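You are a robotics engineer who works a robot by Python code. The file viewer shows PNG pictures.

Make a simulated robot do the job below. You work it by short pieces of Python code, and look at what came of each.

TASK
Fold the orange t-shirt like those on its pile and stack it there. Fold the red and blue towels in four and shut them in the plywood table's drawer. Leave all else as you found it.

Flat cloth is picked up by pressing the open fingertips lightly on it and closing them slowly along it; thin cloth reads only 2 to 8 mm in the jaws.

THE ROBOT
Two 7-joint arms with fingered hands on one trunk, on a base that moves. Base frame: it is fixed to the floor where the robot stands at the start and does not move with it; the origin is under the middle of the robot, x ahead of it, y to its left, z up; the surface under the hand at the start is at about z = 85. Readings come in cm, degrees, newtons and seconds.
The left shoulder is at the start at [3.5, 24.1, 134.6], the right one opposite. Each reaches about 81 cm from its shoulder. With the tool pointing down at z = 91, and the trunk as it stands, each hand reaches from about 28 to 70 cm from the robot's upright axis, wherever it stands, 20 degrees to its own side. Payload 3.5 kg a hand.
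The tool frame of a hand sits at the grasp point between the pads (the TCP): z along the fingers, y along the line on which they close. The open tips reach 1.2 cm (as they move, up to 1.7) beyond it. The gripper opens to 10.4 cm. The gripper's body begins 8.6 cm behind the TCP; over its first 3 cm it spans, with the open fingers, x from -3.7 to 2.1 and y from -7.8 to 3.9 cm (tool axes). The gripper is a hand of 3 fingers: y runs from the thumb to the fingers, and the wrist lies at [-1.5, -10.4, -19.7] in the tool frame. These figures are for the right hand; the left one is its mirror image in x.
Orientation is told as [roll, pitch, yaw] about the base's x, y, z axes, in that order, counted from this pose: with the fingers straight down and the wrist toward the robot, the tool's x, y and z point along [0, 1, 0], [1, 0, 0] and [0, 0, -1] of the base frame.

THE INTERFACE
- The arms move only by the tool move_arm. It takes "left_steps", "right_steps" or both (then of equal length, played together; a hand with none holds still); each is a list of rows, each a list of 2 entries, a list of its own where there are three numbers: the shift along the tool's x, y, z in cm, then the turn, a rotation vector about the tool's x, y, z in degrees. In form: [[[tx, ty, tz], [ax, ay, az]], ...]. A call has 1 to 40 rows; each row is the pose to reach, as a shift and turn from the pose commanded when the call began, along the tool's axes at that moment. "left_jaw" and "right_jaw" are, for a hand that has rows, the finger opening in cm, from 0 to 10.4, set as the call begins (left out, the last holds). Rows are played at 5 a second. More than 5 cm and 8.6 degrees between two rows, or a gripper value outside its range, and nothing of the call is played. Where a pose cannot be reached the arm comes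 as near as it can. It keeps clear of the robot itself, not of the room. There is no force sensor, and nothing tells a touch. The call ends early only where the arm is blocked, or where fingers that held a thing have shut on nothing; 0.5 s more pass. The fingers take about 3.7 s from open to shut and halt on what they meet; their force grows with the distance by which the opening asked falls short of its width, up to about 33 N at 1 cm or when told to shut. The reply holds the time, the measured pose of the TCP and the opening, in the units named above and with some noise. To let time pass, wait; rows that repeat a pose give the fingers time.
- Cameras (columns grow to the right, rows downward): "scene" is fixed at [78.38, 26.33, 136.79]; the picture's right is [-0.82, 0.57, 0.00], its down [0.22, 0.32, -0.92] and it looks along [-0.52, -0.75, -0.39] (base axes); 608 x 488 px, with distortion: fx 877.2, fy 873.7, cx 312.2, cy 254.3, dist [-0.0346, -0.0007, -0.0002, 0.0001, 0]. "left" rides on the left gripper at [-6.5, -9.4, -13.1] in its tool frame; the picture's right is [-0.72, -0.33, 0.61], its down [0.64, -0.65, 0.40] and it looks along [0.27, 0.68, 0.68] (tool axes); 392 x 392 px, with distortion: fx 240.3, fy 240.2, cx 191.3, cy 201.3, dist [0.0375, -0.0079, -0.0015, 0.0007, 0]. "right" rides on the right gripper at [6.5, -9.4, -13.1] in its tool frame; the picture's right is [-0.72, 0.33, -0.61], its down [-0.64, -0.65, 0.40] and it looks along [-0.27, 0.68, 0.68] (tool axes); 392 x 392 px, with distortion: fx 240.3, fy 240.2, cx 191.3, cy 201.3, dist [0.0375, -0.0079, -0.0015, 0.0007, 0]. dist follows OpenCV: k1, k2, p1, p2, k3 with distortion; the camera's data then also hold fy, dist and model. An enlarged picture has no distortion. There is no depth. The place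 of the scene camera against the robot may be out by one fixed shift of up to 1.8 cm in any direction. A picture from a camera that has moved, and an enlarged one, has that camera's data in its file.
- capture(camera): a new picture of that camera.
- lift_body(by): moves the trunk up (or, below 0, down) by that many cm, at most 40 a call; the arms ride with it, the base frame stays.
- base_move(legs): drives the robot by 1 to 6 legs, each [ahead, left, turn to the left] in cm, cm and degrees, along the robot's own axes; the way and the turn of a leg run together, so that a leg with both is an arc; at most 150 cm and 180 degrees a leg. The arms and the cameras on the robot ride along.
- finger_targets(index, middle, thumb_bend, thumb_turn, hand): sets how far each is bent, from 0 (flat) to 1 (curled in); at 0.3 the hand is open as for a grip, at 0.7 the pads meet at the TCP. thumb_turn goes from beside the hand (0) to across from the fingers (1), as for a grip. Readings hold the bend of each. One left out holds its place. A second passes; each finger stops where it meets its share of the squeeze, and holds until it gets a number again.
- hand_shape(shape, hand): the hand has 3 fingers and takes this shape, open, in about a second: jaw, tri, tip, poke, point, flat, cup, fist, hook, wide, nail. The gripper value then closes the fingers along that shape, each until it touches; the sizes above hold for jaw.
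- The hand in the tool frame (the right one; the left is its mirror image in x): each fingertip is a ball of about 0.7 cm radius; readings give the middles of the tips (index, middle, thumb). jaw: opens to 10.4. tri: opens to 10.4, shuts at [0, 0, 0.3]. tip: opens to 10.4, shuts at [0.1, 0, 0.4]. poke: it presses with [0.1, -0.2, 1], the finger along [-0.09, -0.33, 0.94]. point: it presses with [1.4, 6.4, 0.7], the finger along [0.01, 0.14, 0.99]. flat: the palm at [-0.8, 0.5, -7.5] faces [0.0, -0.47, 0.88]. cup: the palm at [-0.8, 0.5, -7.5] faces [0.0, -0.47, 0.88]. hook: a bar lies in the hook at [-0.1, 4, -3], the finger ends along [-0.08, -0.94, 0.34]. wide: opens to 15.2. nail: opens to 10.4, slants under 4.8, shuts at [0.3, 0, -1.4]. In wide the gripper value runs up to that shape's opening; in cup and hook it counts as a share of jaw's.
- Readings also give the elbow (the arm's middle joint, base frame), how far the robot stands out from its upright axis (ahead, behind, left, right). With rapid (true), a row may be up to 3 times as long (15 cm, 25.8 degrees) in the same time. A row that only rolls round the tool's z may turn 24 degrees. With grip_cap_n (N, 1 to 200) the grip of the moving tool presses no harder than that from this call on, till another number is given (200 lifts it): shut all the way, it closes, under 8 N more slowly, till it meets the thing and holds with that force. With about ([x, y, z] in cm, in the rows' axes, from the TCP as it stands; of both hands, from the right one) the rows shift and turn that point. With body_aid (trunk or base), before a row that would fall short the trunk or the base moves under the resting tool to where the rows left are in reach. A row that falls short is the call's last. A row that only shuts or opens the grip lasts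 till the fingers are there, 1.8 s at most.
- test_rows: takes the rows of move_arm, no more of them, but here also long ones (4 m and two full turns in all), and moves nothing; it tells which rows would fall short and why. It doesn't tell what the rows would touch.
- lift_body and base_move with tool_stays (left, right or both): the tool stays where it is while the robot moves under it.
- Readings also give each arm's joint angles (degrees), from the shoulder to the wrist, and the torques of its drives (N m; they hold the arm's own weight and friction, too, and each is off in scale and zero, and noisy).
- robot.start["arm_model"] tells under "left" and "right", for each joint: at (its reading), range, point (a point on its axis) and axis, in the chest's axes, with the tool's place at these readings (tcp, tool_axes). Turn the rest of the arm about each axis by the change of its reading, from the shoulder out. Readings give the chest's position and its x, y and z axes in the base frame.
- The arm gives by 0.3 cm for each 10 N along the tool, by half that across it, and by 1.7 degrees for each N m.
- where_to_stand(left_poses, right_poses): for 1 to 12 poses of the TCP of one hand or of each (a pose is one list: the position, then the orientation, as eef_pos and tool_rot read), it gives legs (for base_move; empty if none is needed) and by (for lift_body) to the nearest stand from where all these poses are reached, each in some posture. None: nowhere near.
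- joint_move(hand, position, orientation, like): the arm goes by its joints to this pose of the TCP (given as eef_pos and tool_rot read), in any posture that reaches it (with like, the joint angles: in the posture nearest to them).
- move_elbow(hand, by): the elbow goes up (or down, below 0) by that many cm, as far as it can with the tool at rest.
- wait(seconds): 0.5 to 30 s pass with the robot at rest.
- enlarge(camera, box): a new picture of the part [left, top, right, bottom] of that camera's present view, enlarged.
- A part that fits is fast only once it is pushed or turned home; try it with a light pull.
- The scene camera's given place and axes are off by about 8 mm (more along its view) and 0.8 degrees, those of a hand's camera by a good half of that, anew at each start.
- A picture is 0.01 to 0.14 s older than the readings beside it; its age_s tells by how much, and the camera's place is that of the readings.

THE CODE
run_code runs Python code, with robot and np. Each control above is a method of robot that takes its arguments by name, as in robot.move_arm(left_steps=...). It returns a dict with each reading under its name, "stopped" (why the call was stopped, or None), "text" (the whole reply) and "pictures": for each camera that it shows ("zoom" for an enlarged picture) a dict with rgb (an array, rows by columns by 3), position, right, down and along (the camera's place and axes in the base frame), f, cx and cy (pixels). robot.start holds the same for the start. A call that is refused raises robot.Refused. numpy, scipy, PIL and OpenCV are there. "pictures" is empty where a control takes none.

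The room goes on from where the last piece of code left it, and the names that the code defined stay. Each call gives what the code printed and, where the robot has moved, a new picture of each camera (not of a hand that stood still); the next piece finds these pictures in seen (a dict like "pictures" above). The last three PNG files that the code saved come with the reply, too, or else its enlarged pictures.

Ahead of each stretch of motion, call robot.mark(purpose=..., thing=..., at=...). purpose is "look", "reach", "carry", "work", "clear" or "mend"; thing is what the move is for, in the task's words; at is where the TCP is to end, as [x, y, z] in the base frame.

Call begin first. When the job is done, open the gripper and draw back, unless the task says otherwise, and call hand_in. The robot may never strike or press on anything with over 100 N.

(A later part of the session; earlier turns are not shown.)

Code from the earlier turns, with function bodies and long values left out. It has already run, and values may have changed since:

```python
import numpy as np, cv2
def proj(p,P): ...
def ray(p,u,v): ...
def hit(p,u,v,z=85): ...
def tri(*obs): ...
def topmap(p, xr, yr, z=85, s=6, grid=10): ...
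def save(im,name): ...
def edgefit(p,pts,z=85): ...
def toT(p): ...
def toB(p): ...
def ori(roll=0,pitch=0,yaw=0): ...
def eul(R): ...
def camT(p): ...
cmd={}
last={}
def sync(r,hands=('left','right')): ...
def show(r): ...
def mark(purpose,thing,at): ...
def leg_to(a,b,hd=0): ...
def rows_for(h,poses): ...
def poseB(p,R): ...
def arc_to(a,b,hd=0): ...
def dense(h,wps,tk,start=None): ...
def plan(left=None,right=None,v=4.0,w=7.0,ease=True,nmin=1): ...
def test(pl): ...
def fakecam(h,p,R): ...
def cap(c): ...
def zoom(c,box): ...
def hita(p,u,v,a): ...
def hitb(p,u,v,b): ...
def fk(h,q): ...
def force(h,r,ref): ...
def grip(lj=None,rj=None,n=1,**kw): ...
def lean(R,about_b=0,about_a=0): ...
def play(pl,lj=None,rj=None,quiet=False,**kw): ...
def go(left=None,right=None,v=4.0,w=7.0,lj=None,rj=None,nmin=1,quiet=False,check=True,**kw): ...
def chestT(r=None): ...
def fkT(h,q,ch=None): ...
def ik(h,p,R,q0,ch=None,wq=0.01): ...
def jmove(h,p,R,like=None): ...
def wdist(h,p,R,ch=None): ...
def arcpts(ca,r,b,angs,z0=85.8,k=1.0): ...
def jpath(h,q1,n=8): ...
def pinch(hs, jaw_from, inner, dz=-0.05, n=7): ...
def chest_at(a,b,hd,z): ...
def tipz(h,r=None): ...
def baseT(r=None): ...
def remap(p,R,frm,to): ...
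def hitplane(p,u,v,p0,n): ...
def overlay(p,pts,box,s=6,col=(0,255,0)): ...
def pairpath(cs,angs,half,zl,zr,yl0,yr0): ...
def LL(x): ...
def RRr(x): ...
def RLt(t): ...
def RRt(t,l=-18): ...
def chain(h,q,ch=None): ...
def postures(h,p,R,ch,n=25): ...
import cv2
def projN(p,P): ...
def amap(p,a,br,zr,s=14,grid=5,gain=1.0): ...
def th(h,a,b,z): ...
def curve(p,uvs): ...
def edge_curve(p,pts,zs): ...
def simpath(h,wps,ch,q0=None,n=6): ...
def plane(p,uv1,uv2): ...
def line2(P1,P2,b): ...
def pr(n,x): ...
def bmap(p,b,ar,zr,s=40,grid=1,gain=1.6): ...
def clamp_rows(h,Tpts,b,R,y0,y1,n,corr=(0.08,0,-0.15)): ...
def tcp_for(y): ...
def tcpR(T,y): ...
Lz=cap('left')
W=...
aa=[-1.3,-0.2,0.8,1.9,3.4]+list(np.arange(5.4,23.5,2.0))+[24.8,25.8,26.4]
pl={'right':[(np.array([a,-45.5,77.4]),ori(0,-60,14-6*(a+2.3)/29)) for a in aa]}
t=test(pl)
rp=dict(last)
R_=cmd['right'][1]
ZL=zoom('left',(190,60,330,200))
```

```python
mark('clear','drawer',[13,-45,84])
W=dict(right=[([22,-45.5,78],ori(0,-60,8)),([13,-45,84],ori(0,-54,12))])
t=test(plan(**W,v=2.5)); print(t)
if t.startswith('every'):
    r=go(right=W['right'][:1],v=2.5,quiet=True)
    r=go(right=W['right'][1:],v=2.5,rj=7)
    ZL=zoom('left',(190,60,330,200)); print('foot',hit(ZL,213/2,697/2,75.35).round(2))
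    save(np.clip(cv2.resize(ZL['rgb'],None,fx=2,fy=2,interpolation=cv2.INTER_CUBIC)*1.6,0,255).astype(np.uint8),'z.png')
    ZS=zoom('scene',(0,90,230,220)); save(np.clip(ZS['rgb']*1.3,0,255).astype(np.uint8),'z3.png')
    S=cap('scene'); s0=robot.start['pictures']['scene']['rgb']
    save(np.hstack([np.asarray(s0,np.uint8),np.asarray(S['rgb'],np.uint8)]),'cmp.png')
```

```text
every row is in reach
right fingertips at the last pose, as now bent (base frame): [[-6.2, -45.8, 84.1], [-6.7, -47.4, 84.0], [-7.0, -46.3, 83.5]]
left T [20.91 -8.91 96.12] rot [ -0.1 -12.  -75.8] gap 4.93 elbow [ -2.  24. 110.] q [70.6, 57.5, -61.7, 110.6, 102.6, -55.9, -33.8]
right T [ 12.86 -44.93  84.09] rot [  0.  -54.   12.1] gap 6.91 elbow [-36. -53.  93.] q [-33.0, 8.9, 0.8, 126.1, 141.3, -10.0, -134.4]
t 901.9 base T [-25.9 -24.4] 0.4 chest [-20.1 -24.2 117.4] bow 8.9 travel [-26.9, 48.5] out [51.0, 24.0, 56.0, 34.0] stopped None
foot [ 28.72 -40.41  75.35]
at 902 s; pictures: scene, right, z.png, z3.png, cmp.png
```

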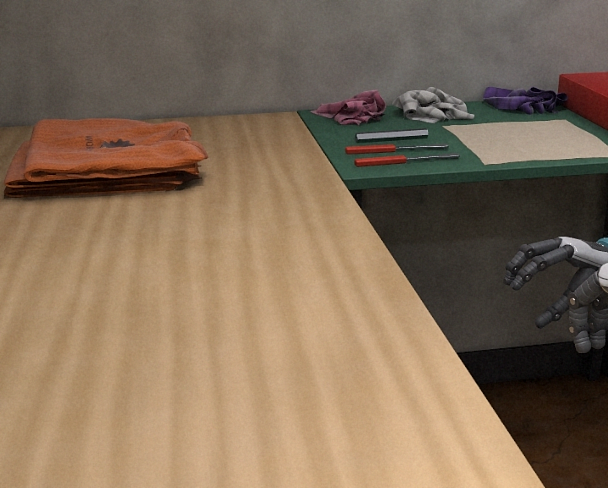

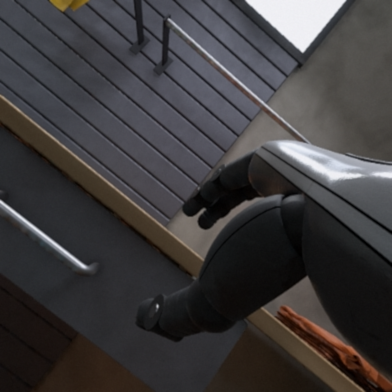

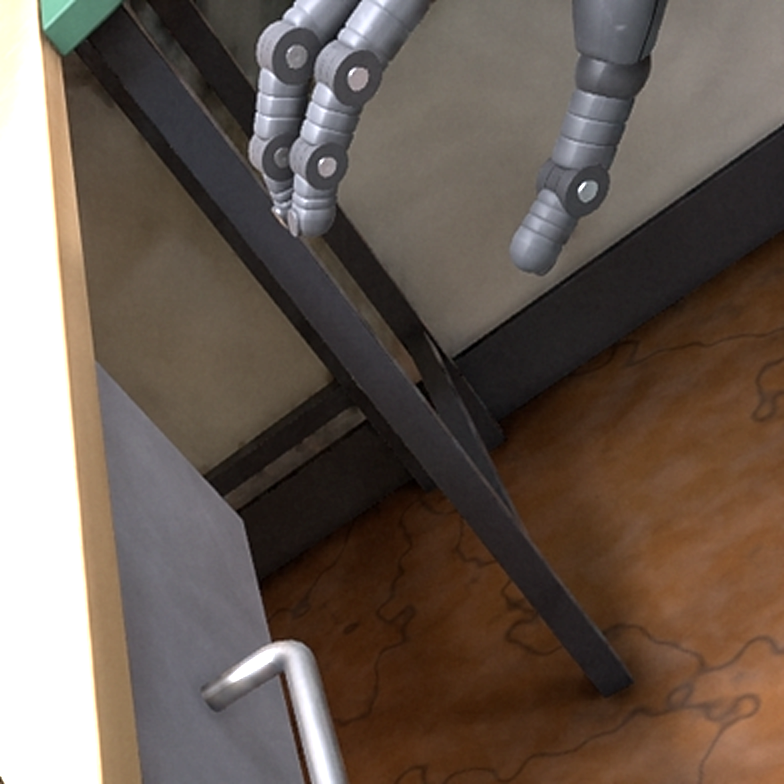

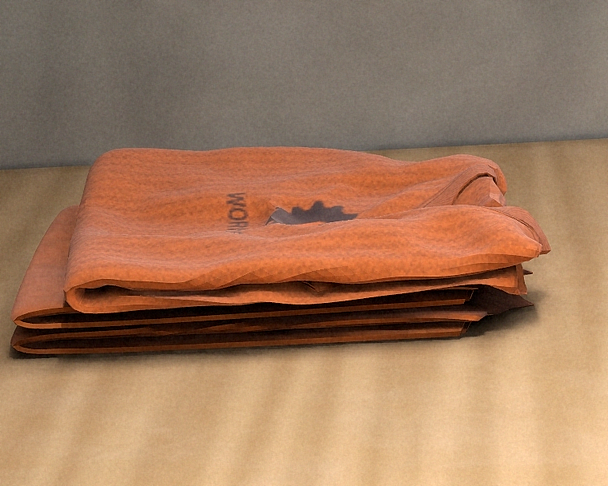

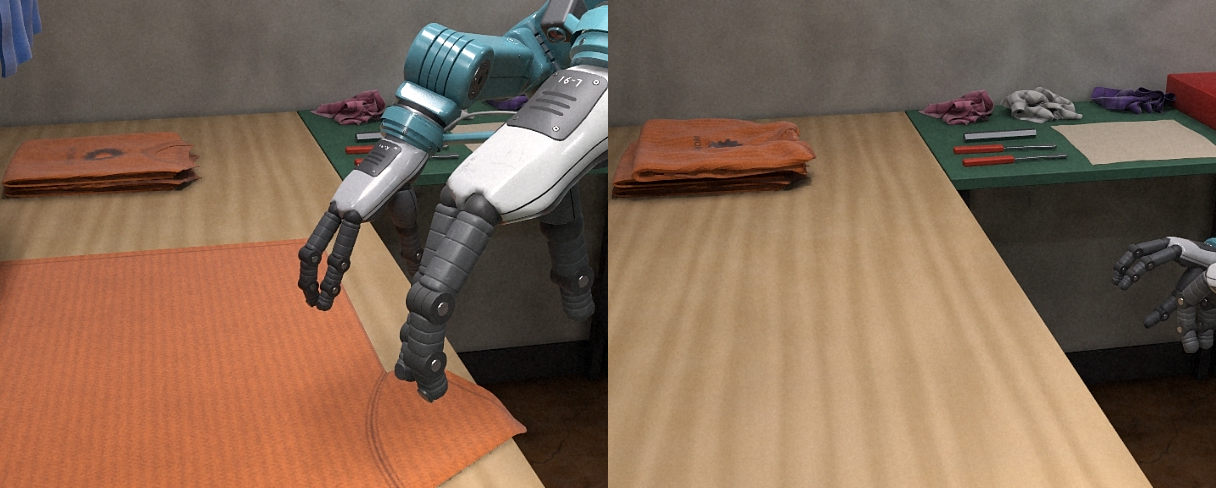

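Request:
hand_in()

```text
Handed in.
```

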